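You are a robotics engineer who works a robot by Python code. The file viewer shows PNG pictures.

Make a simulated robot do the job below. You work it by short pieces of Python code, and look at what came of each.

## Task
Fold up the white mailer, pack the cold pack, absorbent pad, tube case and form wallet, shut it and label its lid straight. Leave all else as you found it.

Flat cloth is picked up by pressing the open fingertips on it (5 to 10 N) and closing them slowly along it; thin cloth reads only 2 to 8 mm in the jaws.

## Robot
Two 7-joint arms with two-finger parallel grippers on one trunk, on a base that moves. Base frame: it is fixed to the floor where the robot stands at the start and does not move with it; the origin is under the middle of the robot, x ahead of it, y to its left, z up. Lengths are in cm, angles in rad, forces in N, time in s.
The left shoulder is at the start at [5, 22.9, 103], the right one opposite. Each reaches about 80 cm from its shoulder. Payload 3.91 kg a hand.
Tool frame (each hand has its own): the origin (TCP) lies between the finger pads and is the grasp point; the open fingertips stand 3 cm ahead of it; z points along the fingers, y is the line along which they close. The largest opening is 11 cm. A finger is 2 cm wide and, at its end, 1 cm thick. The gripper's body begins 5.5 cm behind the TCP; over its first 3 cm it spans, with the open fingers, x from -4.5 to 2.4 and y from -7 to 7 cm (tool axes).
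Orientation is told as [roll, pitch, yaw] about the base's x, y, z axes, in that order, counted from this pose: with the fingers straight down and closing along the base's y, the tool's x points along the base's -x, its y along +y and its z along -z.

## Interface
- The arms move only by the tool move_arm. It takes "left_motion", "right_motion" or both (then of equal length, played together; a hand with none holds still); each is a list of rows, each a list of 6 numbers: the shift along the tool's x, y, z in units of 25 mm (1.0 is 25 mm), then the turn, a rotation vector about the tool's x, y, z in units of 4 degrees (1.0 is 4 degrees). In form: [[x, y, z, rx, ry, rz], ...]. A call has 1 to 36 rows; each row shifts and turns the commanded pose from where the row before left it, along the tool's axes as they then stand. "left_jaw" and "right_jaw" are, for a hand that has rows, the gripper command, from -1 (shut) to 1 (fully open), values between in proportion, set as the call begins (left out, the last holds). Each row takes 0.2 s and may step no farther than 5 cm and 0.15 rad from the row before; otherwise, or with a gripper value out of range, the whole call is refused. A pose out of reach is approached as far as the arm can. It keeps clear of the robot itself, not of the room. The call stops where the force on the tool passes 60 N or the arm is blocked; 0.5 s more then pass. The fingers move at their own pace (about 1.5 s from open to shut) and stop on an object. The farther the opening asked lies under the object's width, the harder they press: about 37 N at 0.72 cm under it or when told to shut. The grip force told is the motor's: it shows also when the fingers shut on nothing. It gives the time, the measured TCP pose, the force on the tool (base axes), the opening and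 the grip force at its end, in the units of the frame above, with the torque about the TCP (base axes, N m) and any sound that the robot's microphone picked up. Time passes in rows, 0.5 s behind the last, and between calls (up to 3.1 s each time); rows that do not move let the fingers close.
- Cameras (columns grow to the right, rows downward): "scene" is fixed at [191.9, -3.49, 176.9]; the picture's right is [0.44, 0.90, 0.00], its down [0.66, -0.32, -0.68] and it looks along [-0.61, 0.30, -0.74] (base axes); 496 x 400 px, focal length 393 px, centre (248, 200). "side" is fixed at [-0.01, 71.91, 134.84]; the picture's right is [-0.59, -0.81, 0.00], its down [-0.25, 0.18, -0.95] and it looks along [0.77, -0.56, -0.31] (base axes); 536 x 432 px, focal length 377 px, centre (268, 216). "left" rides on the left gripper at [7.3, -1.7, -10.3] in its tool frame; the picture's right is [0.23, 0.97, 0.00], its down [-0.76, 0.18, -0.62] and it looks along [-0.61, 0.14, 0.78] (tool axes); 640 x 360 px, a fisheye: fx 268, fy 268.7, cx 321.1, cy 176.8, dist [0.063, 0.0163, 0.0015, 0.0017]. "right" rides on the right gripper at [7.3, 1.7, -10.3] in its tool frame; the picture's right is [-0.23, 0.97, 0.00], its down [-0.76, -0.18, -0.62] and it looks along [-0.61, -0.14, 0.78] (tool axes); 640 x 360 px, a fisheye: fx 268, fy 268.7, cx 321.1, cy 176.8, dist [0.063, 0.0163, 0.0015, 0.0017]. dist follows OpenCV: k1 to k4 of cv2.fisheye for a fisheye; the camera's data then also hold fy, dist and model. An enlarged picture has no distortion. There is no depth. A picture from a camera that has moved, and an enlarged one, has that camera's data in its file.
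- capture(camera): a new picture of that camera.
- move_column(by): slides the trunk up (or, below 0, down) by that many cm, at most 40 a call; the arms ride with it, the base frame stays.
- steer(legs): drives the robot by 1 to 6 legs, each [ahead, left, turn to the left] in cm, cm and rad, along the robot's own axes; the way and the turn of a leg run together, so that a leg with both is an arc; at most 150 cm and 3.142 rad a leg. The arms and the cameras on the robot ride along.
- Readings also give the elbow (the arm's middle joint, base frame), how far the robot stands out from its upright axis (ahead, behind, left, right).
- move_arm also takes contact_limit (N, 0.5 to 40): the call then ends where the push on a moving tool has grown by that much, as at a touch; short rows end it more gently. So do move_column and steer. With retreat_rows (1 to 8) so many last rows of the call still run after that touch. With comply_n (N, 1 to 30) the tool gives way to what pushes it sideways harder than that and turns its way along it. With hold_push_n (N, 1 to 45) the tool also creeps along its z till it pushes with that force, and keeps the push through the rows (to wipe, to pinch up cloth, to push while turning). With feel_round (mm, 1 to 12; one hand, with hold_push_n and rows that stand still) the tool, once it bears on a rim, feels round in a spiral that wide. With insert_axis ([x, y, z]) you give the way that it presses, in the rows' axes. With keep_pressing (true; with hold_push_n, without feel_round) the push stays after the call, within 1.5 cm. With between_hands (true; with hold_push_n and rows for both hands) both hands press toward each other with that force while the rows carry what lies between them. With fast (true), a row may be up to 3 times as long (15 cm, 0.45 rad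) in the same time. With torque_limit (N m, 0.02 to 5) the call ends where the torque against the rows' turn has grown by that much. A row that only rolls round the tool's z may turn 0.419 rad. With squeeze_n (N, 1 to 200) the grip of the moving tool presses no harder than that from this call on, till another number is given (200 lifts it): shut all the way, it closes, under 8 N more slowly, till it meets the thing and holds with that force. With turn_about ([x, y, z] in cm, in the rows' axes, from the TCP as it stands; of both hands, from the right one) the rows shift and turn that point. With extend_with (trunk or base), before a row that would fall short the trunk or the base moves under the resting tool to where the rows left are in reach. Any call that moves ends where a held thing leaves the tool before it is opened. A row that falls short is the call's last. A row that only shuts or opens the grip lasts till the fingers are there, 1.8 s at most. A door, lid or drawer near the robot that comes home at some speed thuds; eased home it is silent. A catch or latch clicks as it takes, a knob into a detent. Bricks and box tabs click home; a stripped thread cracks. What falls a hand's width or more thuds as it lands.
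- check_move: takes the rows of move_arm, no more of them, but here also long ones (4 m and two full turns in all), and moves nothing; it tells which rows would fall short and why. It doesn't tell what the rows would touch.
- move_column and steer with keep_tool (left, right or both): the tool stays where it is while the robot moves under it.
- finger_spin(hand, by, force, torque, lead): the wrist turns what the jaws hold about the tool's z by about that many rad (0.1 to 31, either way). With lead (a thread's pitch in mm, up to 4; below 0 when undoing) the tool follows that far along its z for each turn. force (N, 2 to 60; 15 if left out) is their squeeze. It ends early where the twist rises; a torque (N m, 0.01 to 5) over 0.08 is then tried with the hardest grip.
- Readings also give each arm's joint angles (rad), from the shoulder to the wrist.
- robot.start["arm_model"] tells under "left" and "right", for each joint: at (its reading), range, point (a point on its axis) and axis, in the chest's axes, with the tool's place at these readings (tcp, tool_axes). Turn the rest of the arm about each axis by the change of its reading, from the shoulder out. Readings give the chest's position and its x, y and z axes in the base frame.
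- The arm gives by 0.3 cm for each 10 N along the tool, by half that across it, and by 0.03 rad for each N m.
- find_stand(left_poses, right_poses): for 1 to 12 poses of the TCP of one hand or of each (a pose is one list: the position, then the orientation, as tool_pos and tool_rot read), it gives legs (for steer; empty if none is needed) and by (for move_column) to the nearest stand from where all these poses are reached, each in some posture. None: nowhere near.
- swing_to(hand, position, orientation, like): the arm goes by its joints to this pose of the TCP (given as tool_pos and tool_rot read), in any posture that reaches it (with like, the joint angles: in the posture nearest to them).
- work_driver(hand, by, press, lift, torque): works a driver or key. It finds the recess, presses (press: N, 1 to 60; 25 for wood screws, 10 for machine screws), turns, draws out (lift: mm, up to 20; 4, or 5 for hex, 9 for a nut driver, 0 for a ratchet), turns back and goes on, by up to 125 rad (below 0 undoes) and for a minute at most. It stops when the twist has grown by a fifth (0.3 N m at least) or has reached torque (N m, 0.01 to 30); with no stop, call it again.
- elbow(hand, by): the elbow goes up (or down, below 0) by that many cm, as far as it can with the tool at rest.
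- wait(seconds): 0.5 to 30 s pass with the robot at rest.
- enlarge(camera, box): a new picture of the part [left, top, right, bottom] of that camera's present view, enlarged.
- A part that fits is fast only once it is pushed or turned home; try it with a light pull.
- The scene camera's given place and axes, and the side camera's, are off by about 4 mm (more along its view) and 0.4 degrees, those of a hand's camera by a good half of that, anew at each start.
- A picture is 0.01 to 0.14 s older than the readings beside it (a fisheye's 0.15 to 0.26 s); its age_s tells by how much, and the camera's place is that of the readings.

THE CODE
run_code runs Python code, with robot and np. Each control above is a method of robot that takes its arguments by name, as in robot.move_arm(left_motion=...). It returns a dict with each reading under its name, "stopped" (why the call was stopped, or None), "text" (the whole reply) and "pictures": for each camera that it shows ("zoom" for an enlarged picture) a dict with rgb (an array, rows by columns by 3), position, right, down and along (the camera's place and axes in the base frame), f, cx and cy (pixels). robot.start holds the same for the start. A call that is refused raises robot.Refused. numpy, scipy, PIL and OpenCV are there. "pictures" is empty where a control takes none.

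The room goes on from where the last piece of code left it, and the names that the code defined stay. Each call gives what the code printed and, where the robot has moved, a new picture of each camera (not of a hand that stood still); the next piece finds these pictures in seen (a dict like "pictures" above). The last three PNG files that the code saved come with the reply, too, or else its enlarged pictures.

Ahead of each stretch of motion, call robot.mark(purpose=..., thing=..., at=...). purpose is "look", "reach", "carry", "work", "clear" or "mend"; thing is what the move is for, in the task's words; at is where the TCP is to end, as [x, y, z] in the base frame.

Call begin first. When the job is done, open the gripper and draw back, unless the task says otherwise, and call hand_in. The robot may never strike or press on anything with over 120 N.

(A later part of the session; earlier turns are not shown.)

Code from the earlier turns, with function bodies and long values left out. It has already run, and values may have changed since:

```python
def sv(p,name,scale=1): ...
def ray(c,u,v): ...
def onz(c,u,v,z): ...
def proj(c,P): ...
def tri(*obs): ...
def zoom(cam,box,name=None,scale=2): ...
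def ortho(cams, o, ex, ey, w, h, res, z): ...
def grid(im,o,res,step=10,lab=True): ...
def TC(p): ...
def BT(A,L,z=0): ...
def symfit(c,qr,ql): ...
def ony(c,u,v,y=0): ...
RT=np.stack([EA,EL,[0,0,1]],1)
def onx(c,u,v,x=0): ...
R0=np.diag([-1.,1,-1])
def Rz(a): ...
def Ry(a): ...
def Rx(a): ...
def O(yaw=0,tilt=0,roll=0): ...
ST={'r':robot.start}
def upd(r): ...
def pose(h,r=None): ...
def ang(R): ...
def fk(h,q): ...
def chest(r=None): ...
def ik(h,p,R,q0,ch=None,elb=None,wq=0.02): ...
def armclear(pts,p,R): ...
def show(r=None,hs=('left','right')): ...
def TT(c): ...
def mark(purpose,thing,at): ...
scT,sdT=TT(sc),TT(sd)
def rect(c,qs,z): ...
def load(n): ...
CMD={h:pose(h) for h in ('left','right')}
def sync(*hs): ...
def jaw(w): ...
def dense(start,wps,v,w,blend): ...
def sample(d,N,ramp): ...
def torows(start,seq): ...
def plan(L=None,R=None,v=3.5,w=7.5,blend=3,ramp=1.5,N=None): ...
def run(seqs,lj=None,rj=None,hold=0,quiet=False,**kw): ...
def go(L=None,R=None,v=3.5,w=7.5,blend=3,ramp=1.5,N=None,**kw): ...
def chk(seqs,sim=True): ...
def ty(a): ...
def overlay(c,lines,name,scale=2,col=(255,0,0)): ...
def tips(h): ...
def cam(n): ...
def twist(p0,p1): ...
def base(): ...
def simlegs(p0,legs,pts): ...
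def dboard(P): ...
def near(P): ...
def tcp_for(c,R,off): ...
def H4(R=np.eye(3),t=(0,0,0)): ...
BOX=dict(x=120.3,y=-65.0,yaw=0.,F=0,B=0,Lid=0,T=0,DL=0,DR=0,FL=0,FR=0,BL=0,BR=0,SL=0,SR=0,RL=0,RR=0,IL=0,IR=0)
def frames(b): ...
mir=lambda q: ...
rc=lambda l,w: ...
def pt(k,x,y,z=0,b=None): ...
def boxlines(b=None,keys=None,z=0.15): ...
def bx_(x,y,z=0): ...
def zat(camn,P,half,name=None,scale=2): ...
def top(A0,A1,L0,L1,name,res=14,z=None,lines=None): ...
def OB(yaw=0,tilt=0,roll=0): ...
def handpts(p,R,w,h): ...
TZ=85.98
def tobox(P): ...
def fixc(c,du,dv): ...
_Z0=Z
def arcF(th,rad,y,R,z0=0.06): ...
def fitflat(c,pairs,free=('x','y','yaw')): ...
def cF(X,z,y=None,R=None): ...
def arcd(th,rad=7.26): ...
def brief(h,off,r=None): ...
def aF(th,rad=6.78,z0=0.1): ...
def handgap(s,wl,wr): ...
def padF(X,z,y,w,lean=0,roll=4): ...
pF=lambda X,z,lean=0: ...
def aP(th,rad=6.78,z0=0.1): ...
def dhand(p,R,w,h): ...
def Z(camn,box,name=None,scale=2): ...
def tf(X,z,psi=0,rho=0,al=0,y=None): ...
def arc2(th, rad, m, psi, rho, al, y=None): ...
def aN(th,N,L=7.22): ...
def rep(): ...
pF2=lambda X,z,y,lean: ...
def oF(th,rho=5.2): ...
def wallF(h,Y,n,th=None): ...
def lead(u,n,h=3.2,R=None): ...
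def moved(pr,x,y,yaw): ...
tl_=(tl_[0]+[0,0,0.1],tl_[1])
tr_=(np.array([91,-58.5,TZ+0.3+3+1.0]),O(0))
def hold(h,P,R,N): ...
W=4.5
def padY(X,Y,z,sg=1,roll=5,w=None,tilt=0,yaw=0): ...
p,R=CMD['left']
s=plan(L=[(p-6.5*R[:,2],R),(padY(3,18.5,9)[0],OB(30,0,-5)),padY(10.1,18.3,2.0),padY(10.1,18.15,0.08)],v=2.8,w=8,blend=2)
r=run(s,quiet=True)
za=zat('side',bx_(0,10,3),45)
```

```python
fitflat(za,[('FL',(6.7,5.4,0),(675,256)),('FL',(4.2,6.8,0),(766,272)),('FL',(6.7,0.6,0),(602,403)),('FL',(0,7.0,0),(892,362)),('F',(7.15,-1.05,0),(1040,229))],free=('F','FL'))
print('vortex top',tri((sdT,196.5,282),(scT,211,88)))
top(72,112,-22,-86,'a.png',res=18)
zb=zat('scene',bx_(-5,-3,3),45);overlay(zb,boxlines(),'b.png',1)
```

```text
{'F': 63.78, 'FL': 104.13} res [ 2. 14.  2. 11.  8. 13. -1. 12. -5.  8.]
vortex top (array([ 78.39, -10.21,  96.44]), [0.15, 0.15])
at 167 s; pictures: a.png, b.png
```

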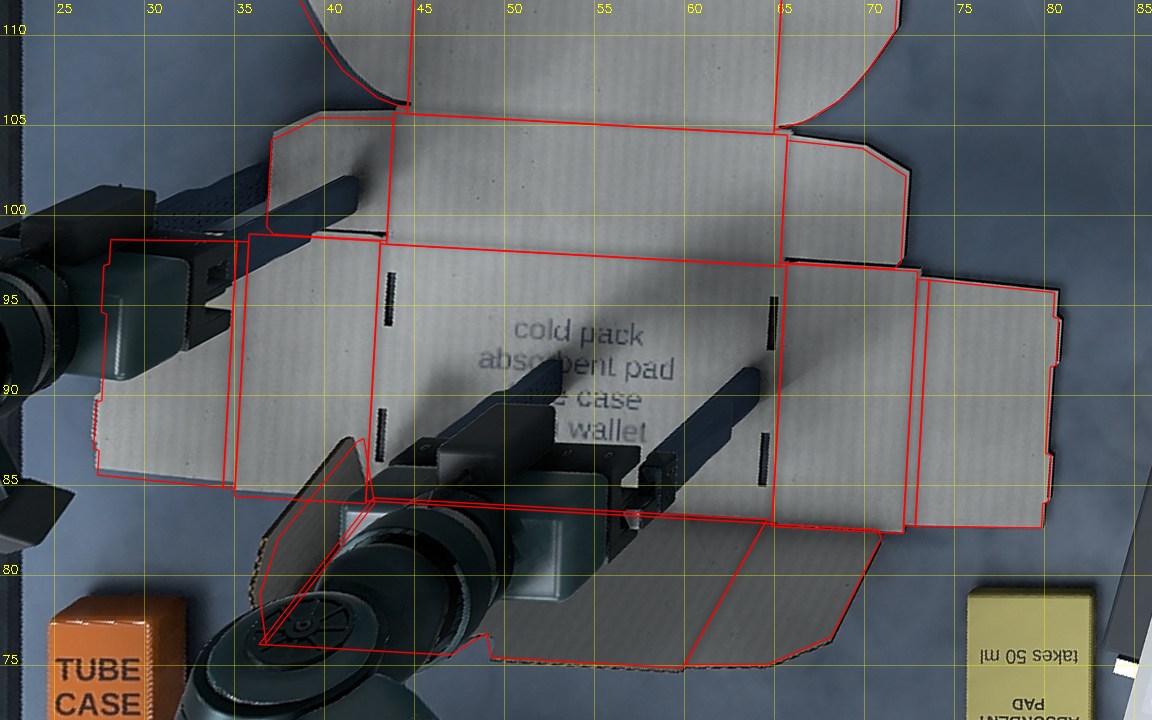

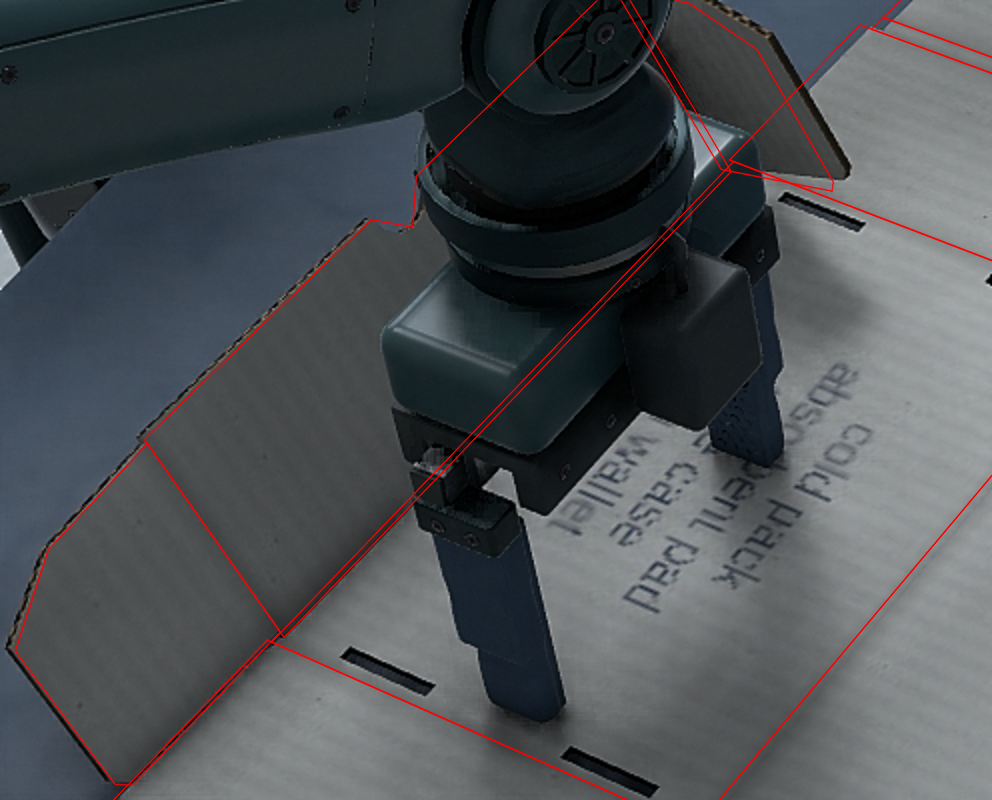

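```python
def Z(camn,box,name=None,scale=2):
    c=_Z0(camn,box,name,scale)
    return fixc(c,1.5/2246,-11.5/2246) if camn=='side' else c
BOX.update(x=90.85,y=-53.98,yaw=-3.5,F=63,FL=98)
XE=10.1
def repY(h,sg,Yh):
    r=ST['r'];p,R=pose(h);c=tobox(p+R@[0,sg*r[h+'_grip_width']/2,3]);F=Rz(-BOX['yaw'])@RT.T@np.array(r[h+'_ft_force']);x=sg*c[1]-Yh;z=c[2]-0.15;fx=sg*F[1];d=np.hypot(x,z)
    print('  pad',c,'th %.1f rad %.2f N %.1f T %.1f Fx %.1f'%(np.degrees(np.arctan2(z,x)),d,(fx*x+F[2]*z)/d,(fx*z-F[2]*x)/d,F[0]),'F',F)
def eA(th,rad,sg=1,Yh=10.95,X=None,**k): t=np.radians(th);return padY(XE if X is None else X,Yh+rad*np.cos(t),0.1+rad*np.sin(t),sg,**k)
mark('work','white mailer left back ear',eA(45,6)[0])
r=run({'left':[eA(0,6.9),eA(0,6.6),eA(0,6.3)]},quiet=True);repY('left',1,10.95)
```

```text
pad [ 9.81 17.76  0.07] th -0.7 rad 6.81 N 7.2 T -5.6 Fx -3.1 F [-3.06  7.23  5.5 ]
at 168 s; pictures: scene, left, side
```

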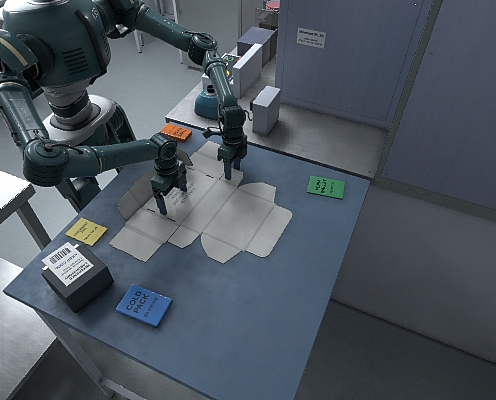

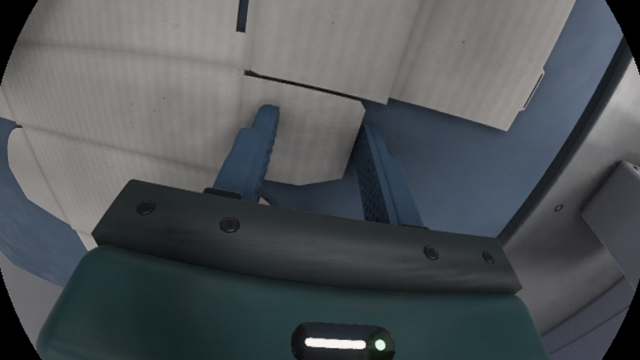

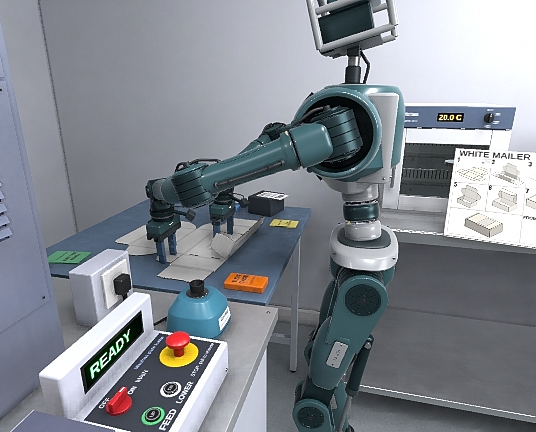

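```python
XE=9.95
r=run({'left':[eA(0,6.05),eA(2,5.95),eA(6,5.95),eA(12,5.95),eA(18,5.95),eA(25,5.95)]},quiet=True);repY('left',1,10.95)
if np.linalg.norm(r['left_ft_force'])>2.5:
    r=run({'left':[eA(32,5.9),eA(39,5.85),eA(46,5.8)]},quiet=True);repY('left',1,10.95)
za=zat('side',bx_(8,14,3),45,'a.png')
```

```text
pad [ 9.76 17.23  2.54] th 20.8 rad 6.72 N 10.1 T 0.7 Fx -0.8 F [-0.81  9.68  2.9 ]
  pad [ 9.84 15.99  4.64] th 41.7 rad 6.75 N 17.6 T 0.8 Fx 0.2 F [ 0.18 13.65 11.1 ]
at 171 s; pictures: scene, left, side, a.png
```

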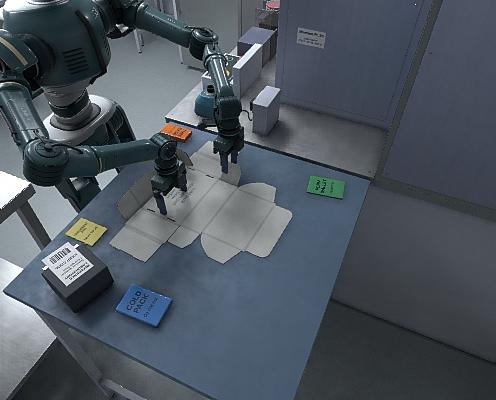

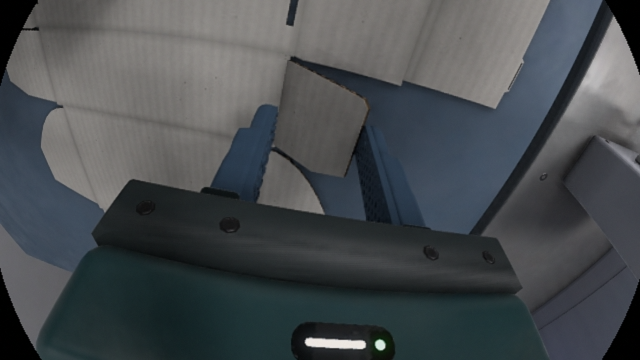

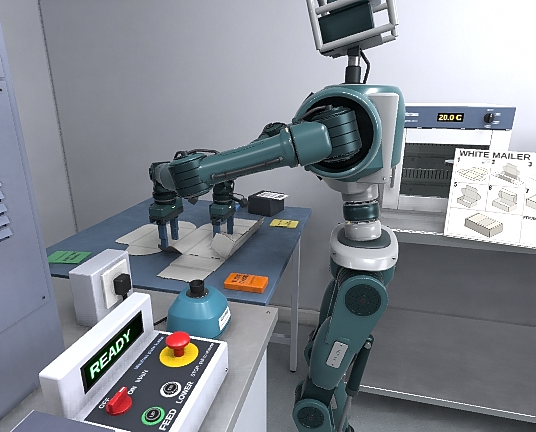

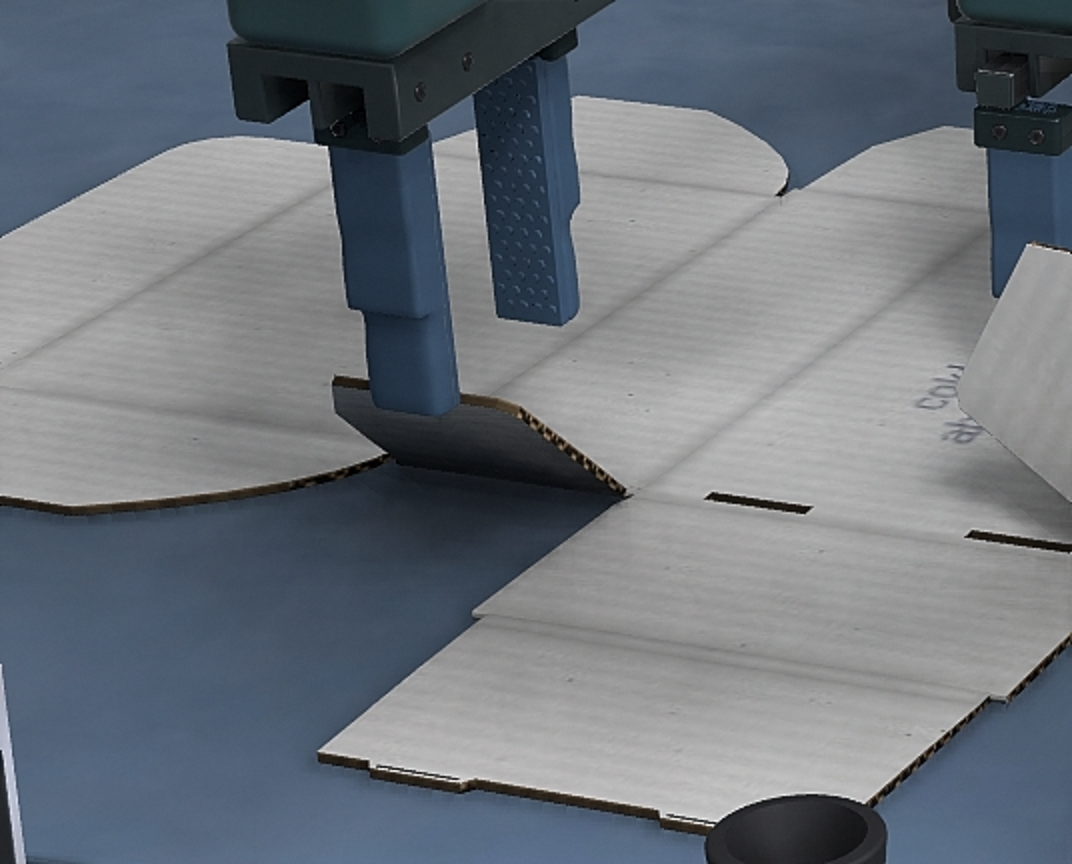

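```python
def eC(th,m,sg=1,L=6.7,Yh=10.95,X=None,**k): t=np.radians(th);return padY(XE if X is None else X,Yh+L*np.cos(t)+0.15*np.sin(t),0.15+L*np.sin(t)-m,sg,**k)
def eO(th,rho,sg=1,Yh=10.95,X=None,dz=0,**k): t=np.radians(th);return padY(XE if X is None else X,Yh+rho*np.cos(t)+0.15*np.sin(t),0.15+rho*np.sin(t)-0.15*np.cos(t)+dz,sg,**k)
wp=[eA(36,6.75),padY(XE,18.0,2.4),padY(XE,17.9,0.9),eC(30,1.6),eC(55,1.5),eC(80,1.4,roll=8),eO(105,5.2,roll=14),eO(135,5.2,roll=22,dz=.1),eO(165,5.2,roll=26,dz=.25)]
s=plan(L=wp,v=1.3,w=5,blend=0.7);print(len(s['left']),handgap(s,W,10).min())
mark('work','white mailer left back ear',wp[-1][0])
r=run(s,hold=2,quiet=True);repY('left',1,10.95)
za=zat('side',bx_(8,10,3),45,'a.png')
```

```text
16 5.073889893679076
  pad [9.58 5.91 1.66] th 163.3 rad 5.26 N -0.6 T 0.5 Fx -0.2 F [-0.2   0.76  0.3 ]
at 175 s; pictures: scene, left, side, a.png
```

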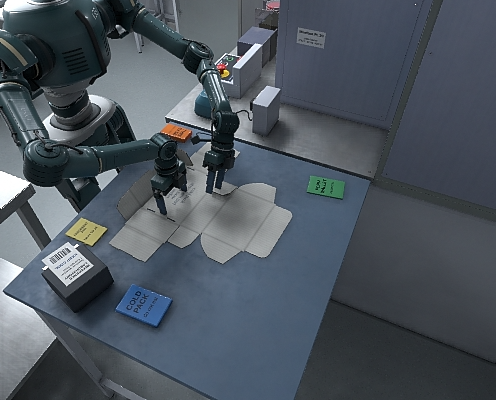

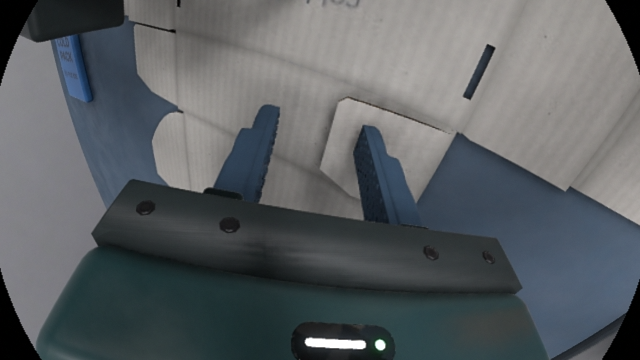

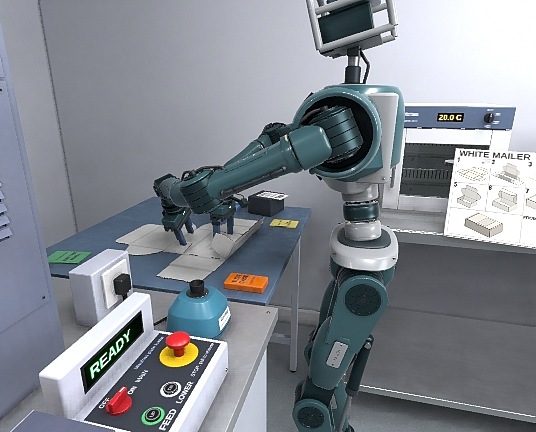

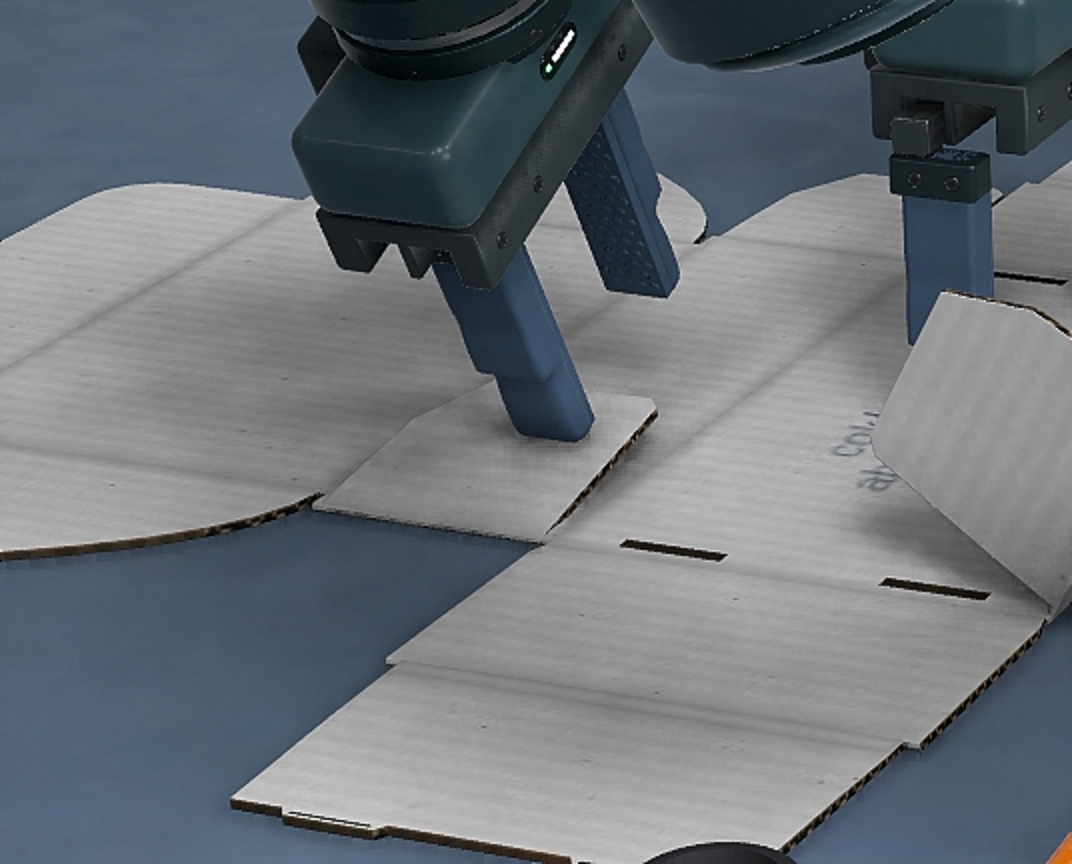

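```python
wp=[eO(135,5.4,roll=22),eO(105,5.8,roll=16),padY(XE,12.8,8.3,roll=12),padY(6,20,8.3,roll=6),padY(0,26.9,2.0),padY(0,26.75,0.1)]
s=plan(L=wp,v=2.6,w=6,blend=1.5);chk(s,False);print(handgap(s,W,10).min())
mark('reach','white mailer left side wall',wp[-1][0])
r=run(s,quiet=True);repY('left',1,11.3)
za=zat('side',bx_(3,14,3),45);overlay(za,boxlines(dict(BOX,BL=85),['BL','FL','IL','SL']),'a.png',1)
zb=zat('scene',bx_(3,14,3),42);overlay(zb,boxlines(dict(BOX,BL=85),['BL','FL','IL','SL'])+tips('left'),'b.png',1)
```

```text
13 rows: every row is in reach
5.236840363176666
  pad [-0.22 26.8   0.07] th -0.3 rad 15.50 N 1.5 T -8.9 Fx -2.1 F [-2.11  1.51  8.9 ]
at 178 s; pictures: scene, left, side, a.png, b.png
```

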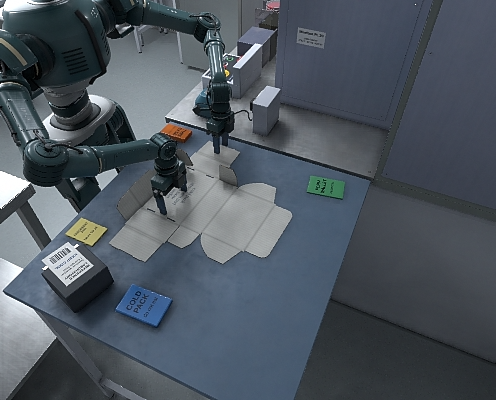

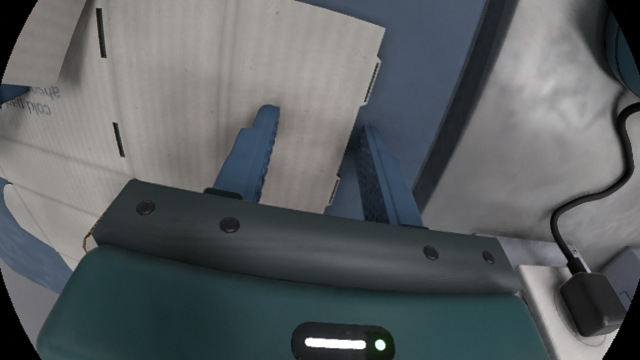

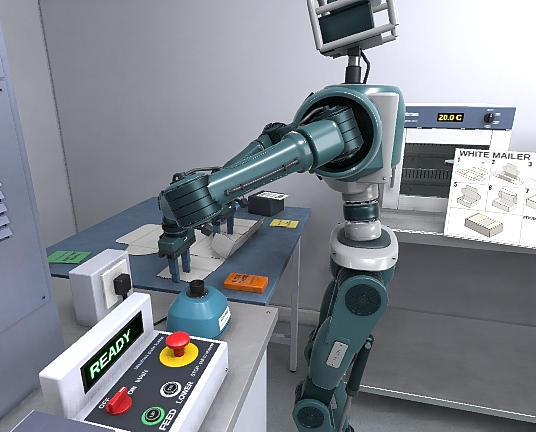

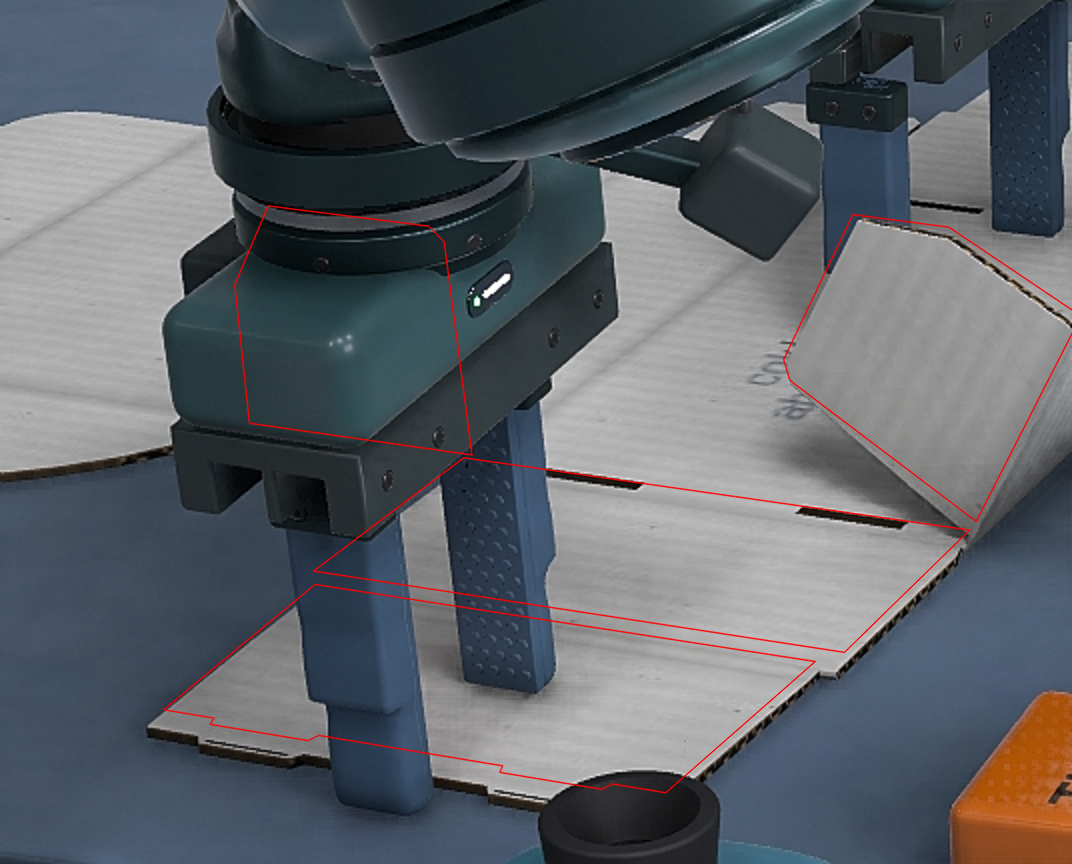

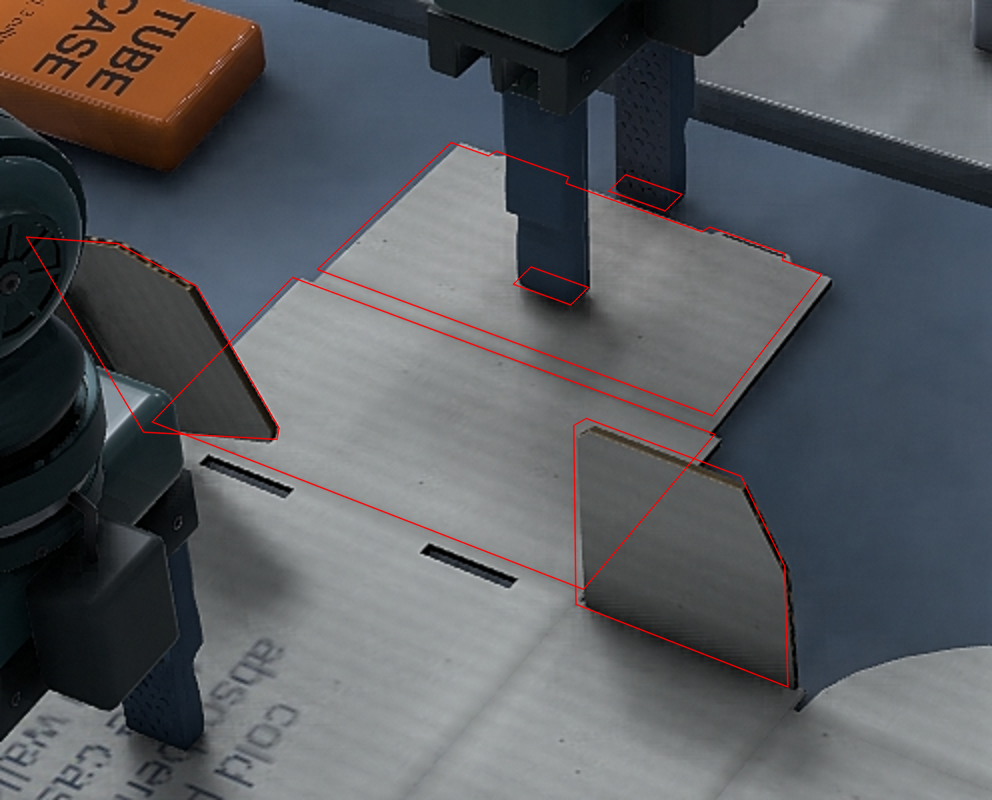

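```python
import inspect
print(BOX, W, XE)
print(CMD)
show()
```

```text
{'x': 90.85, 'y': -53.98, 'yaw': -3.5, 'F': 63, 'B': 0, 'Lid': 0, 'T': 0, 'DL': 0, 'DR': 0, 'FL': 98, 'FR': 0, 'BL': 0, 'BR': 0, 'SL': 0, 'SR': 0, 'RL': 0, 'RR': 0, 'IL': 0, 'IR': 0} 4.5 9.95
{'left': (array([ 92.36, -29.26,  89.26]), array([[-1.  ,  0.06, -0.01],
       [ 0.06,  0.99, -0.09],
       [ 0.  , -0.09, -1.  ]])), 'right': (array([ 90.81, -58.27,  87.7 ]), array([[-1.  ,  0.06, -0.  ],
       [ 0.06,  1.  , -0.03],
       [ 0.  , -0.03, -1.  ]]))}
t 178.1 stopped: None chest [ 47.53 -45.88 126.47] hd 1.4
  left tcp [ 92.14 -29.24  89.21] tip [ 92.14 -29.45  86.22] ytr [-3.4   0.23 -4.18] F [-2.02  1.64  8.9 ] M [0.38 0.05 0.03] w 4.5 1.3
     q [ 1.15  0.68 -1.59  1.65 -1.88  1.26 -2.22] elb [ 74.78  -4.48 116.19] clr [93.5 94.2 94.5 95.5]
  right tcp [ 90.8  -58.24  89.23] tip [ 90.83 -58.24  86.23] ytr [-2.32  0.69 -0.06] F [ 0.73 -8.45 34.2 ] M [0.45 0.1  0.31] w 9.93 0.0
     q [ 1.29  0.6  -1.8   1.72 -1.88  1.23 -1.88] elb [ 79.05 -83.87 118.73] clr [93.5 94.2 94.5 95.5]
at 178 s; pictures: none, as the robot has not moved
```

```python
from PIL import Image
for n in ['scene','side','left']:
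    r=robot.capture(camera=n)
    im=Image.fromarray(r['pictures'][n]['rgb']); im=im.resize((im.width*2,im.height*2),Image.LANCZOS); im.save(f'/tmp/v_{n}.png')
```

```text
at 178 s; pictures: v_scene.png, v_side.png, v_left.png
```

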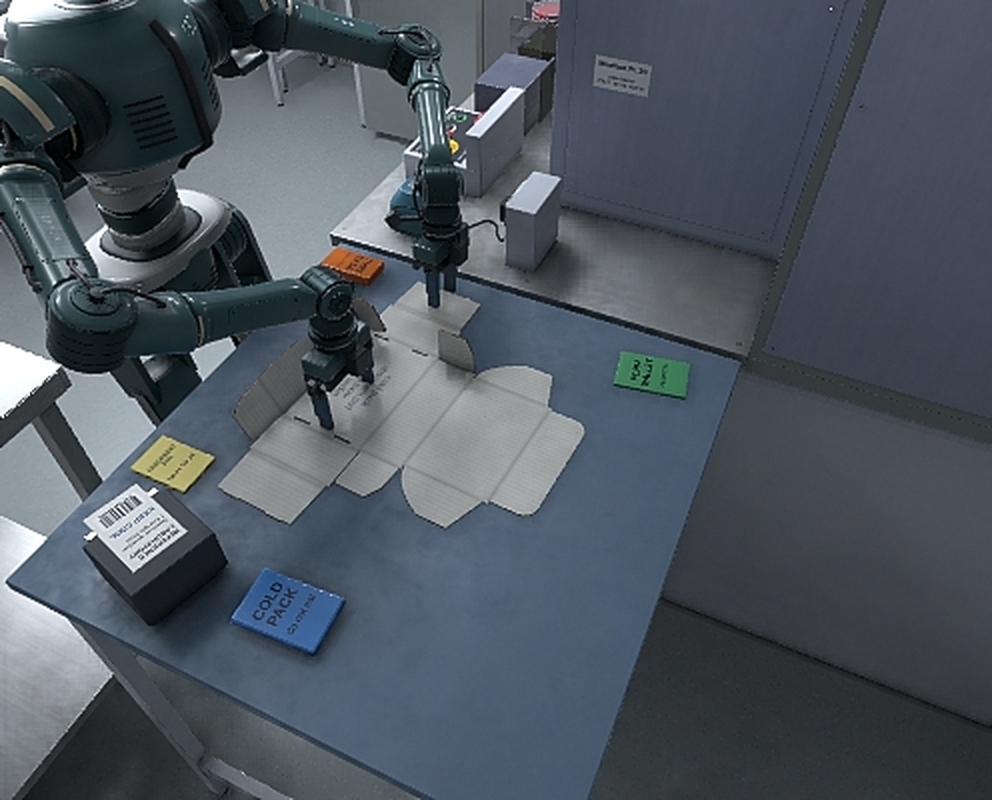

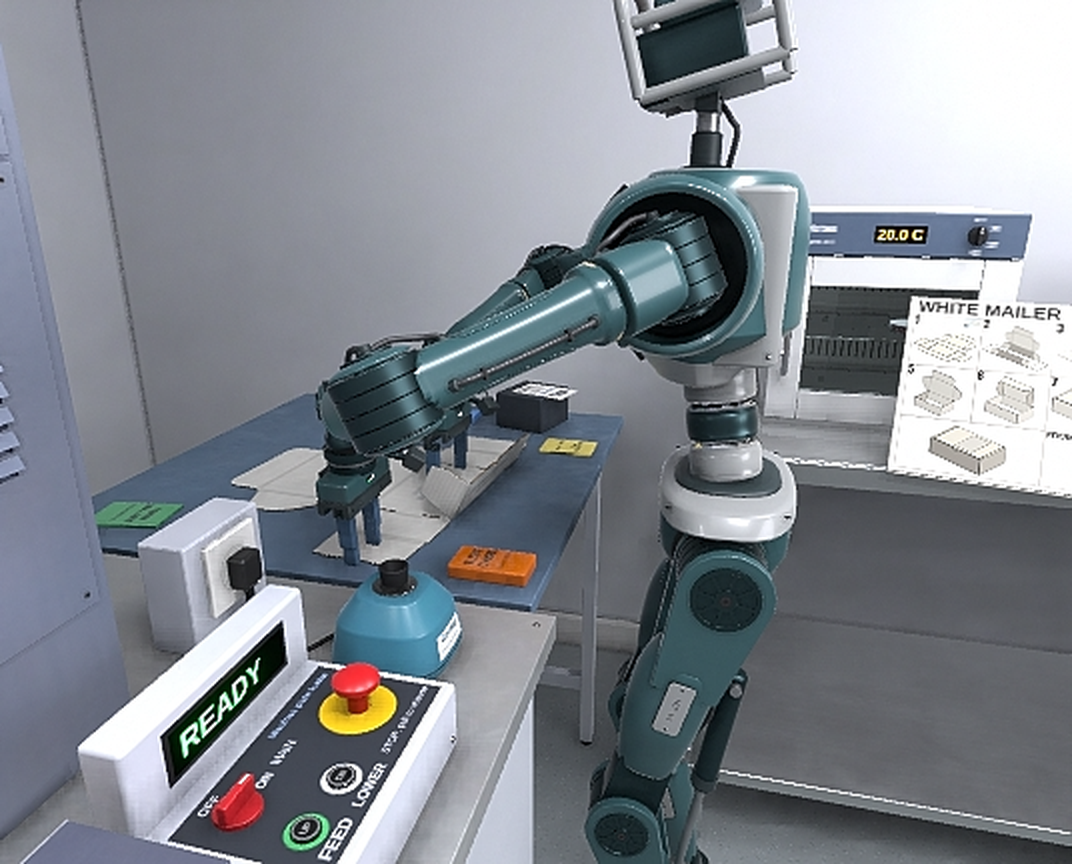

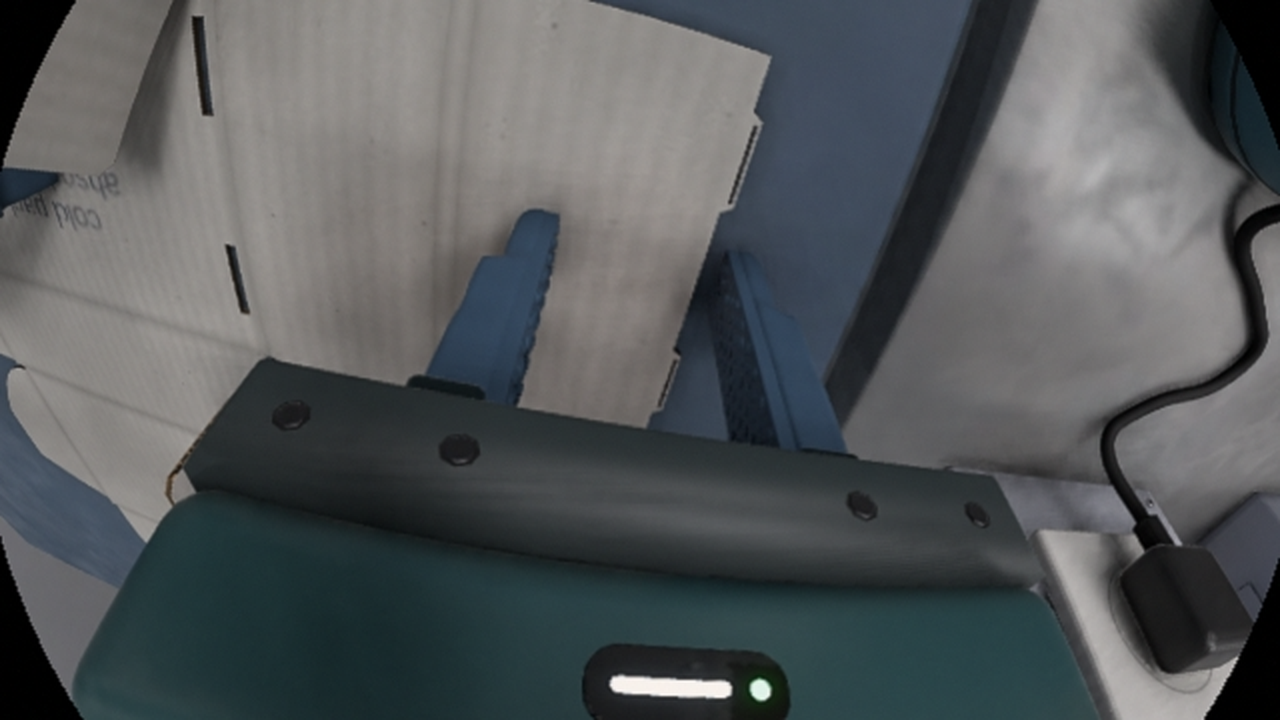

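```python
BOX['BL']=87
mark('work','white mailer: left side wall',padY(0,25.5,0.25)[0])
r=go(L=[padY(0,26.3,0.25),padY(0,25.5,0.25)],v=0.5,ramp=0,blend=0.1,hold=2,quiet=True)
repY('left',1,19.0); brief('right',[0,0,3])
```

```text
  pad [-0.35 26.26  0.13] th -0.2 rad 7.26 N 9.3 T -5.0 Fx -2.3 F [-2.33  9.29  5.  ]
right at [ 0.24 -4.25  0.25] cmd [ 0.22 -4.36 -1.28] F [-0.3  -9.01 33.9 ] M [0.5  0.13 0.31] w 9.93  []
at 179 s; pictures: scene, left, side
```

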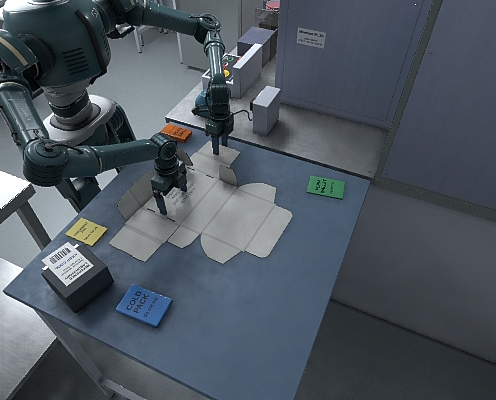

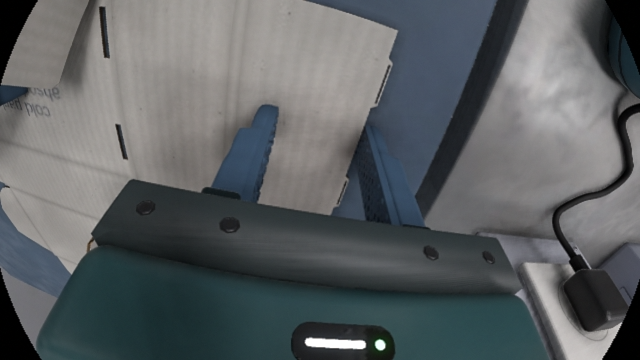

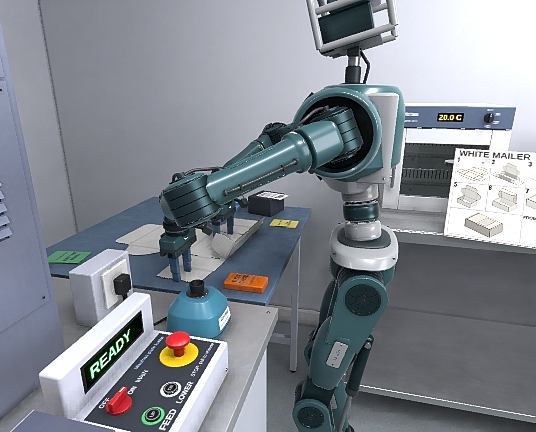

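```python
way=[eA(t,6.45,Yh=19.0,X=0) for t in (4,8,14,20,26,32,37,42)]
mark('work','white mailer: left side wall',way[-1][0])
r=go(L=way,v=0.55,ramp=0.5,blend=0.3,hold=1,quiet=True)
repY('left',1,19.0); brief('right',[0,0,3])
c=zat('side',bx_(0,20,3),50,'a.png'); c2=zat('scene',bx_(0,18,3),45,'b.png')
```

```text
pad [-0.27 24.91  4.48] th 36.2 rad 7.33 N 16.9 T 1.7 Fx -2.6 F [-2.65 14.68  8.6 ]
right at [ 0.24 -4.25  0.25] cmd [ 0.22 -4.36 -1.28] F [ -0.01 -10.32  34.4 ] M [0.57 0.22 0.29] w 9.93  []
at 181 s; pictures: scene, left, side, a.png, b.png
```

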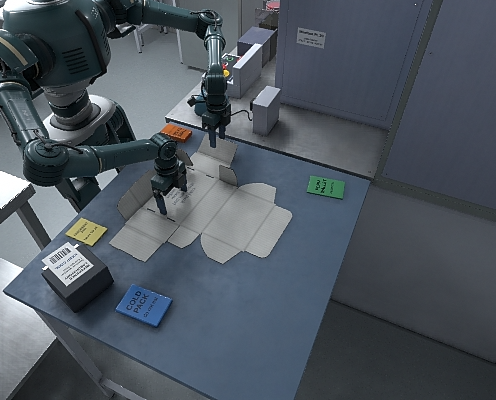

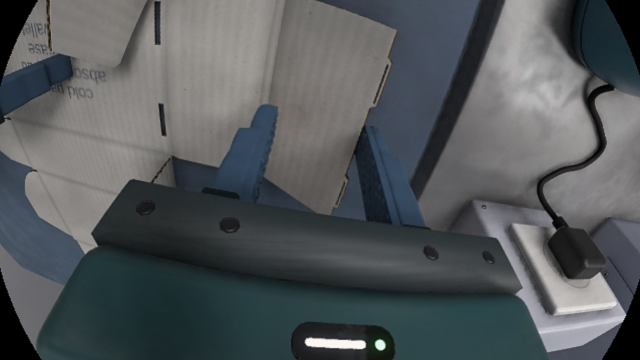

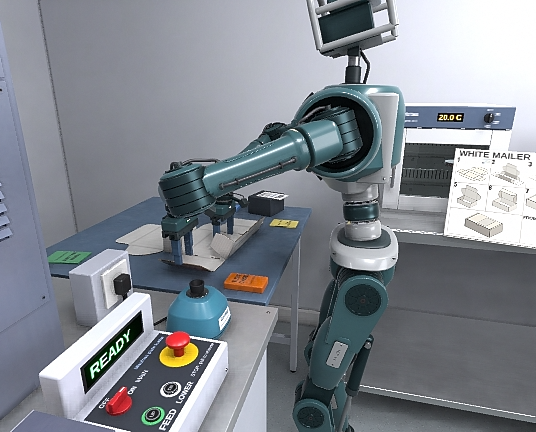

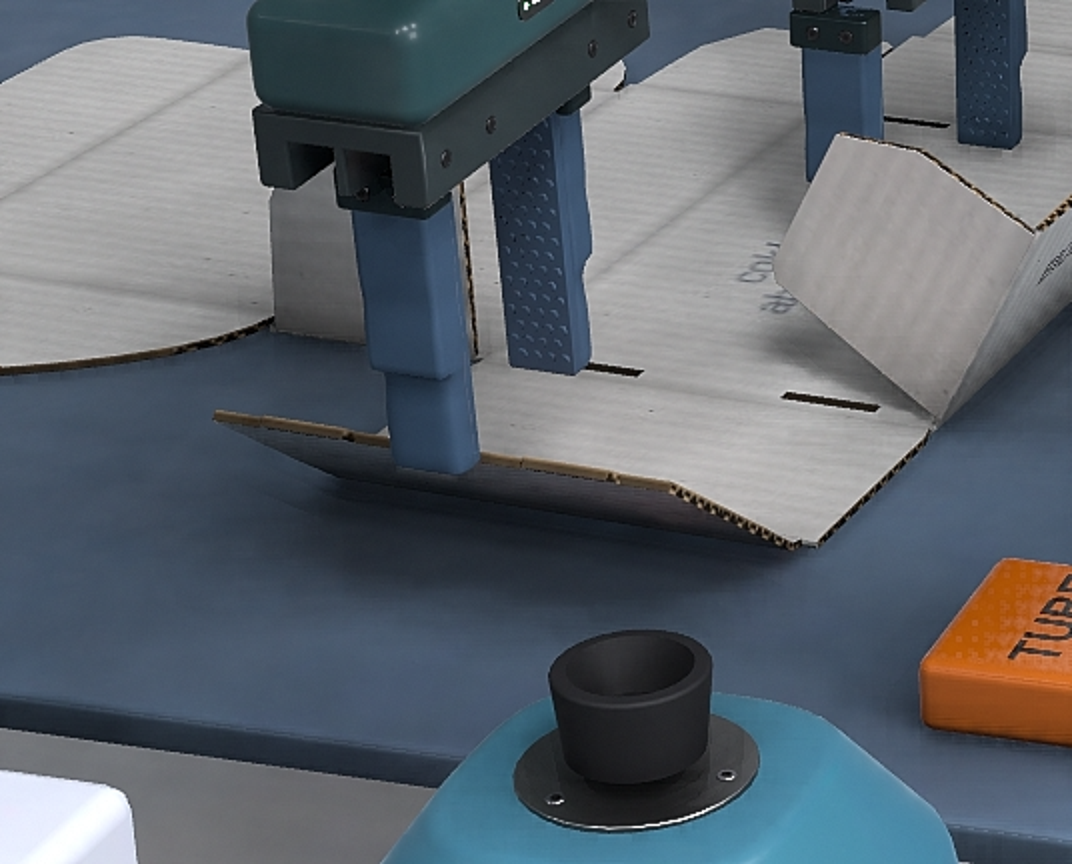

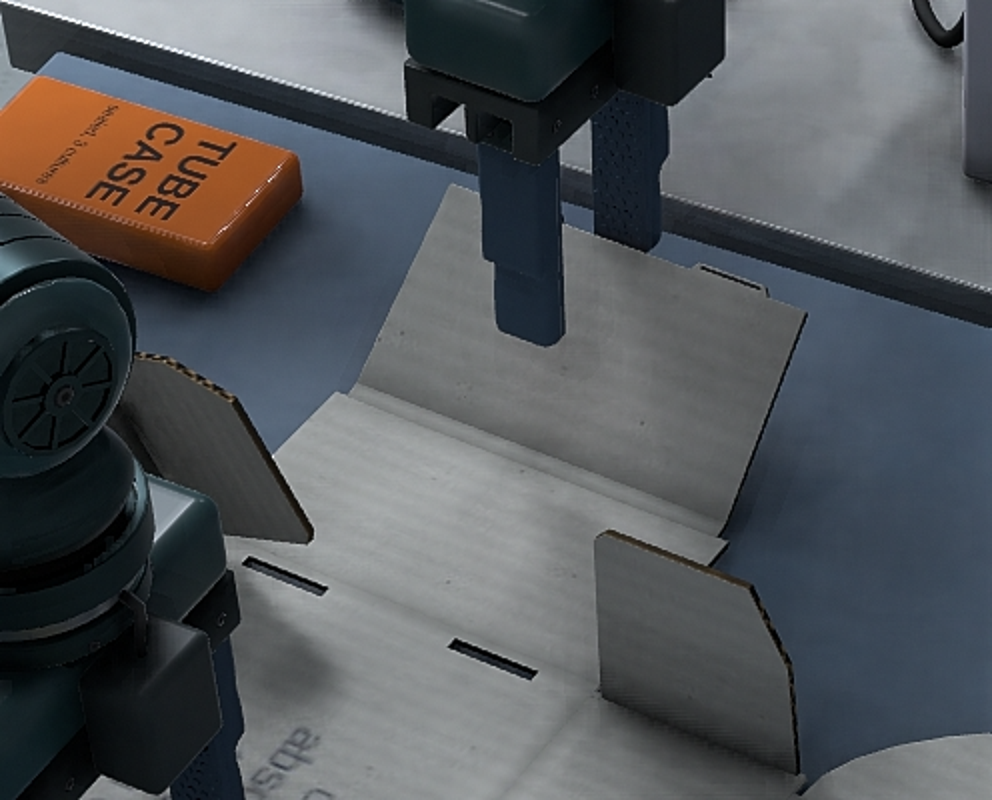

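```python
way=[eA(48,6.6,Yh=19.0,X=0),eA(55,6.8,Yh=19.0,X=0.1),eA(62,6.9,Yh=19.0,X=0.2),padY(0.3,20.6,5.9),padY(0.4,19.0,5.5),padY(0.5,17.9,5.0)]
mark('work','white mailer: left side wall',way[-1][0])
r=go(L=way,v=0.8,ramp=0.8,blend=0.5,hold=0,quiet=True)
repY('left',1,19.0); brief('right',[0,0,3])
c=zat('side',bx_(0,18,4),50,'a.png'); c2=zat('scene',bx_(0,16,3),45,'b.png')
```

```text
pad [ 0.35 18.13  4.64] th 101.0 rad 4.57 N 0.4 T -0.6 Fx -0.2 F [-0.24 -0.69  0.3 ]
right at [ 0.24 -4.24  0.25] cmd [ 0.22 -4.36 -1.28] F [-0.62 -7.06 35.7 ] M [0.53 0.21 0.25] w 9.93  []
at 184 s; pictures: scene, left, side, a.png, b.png
```

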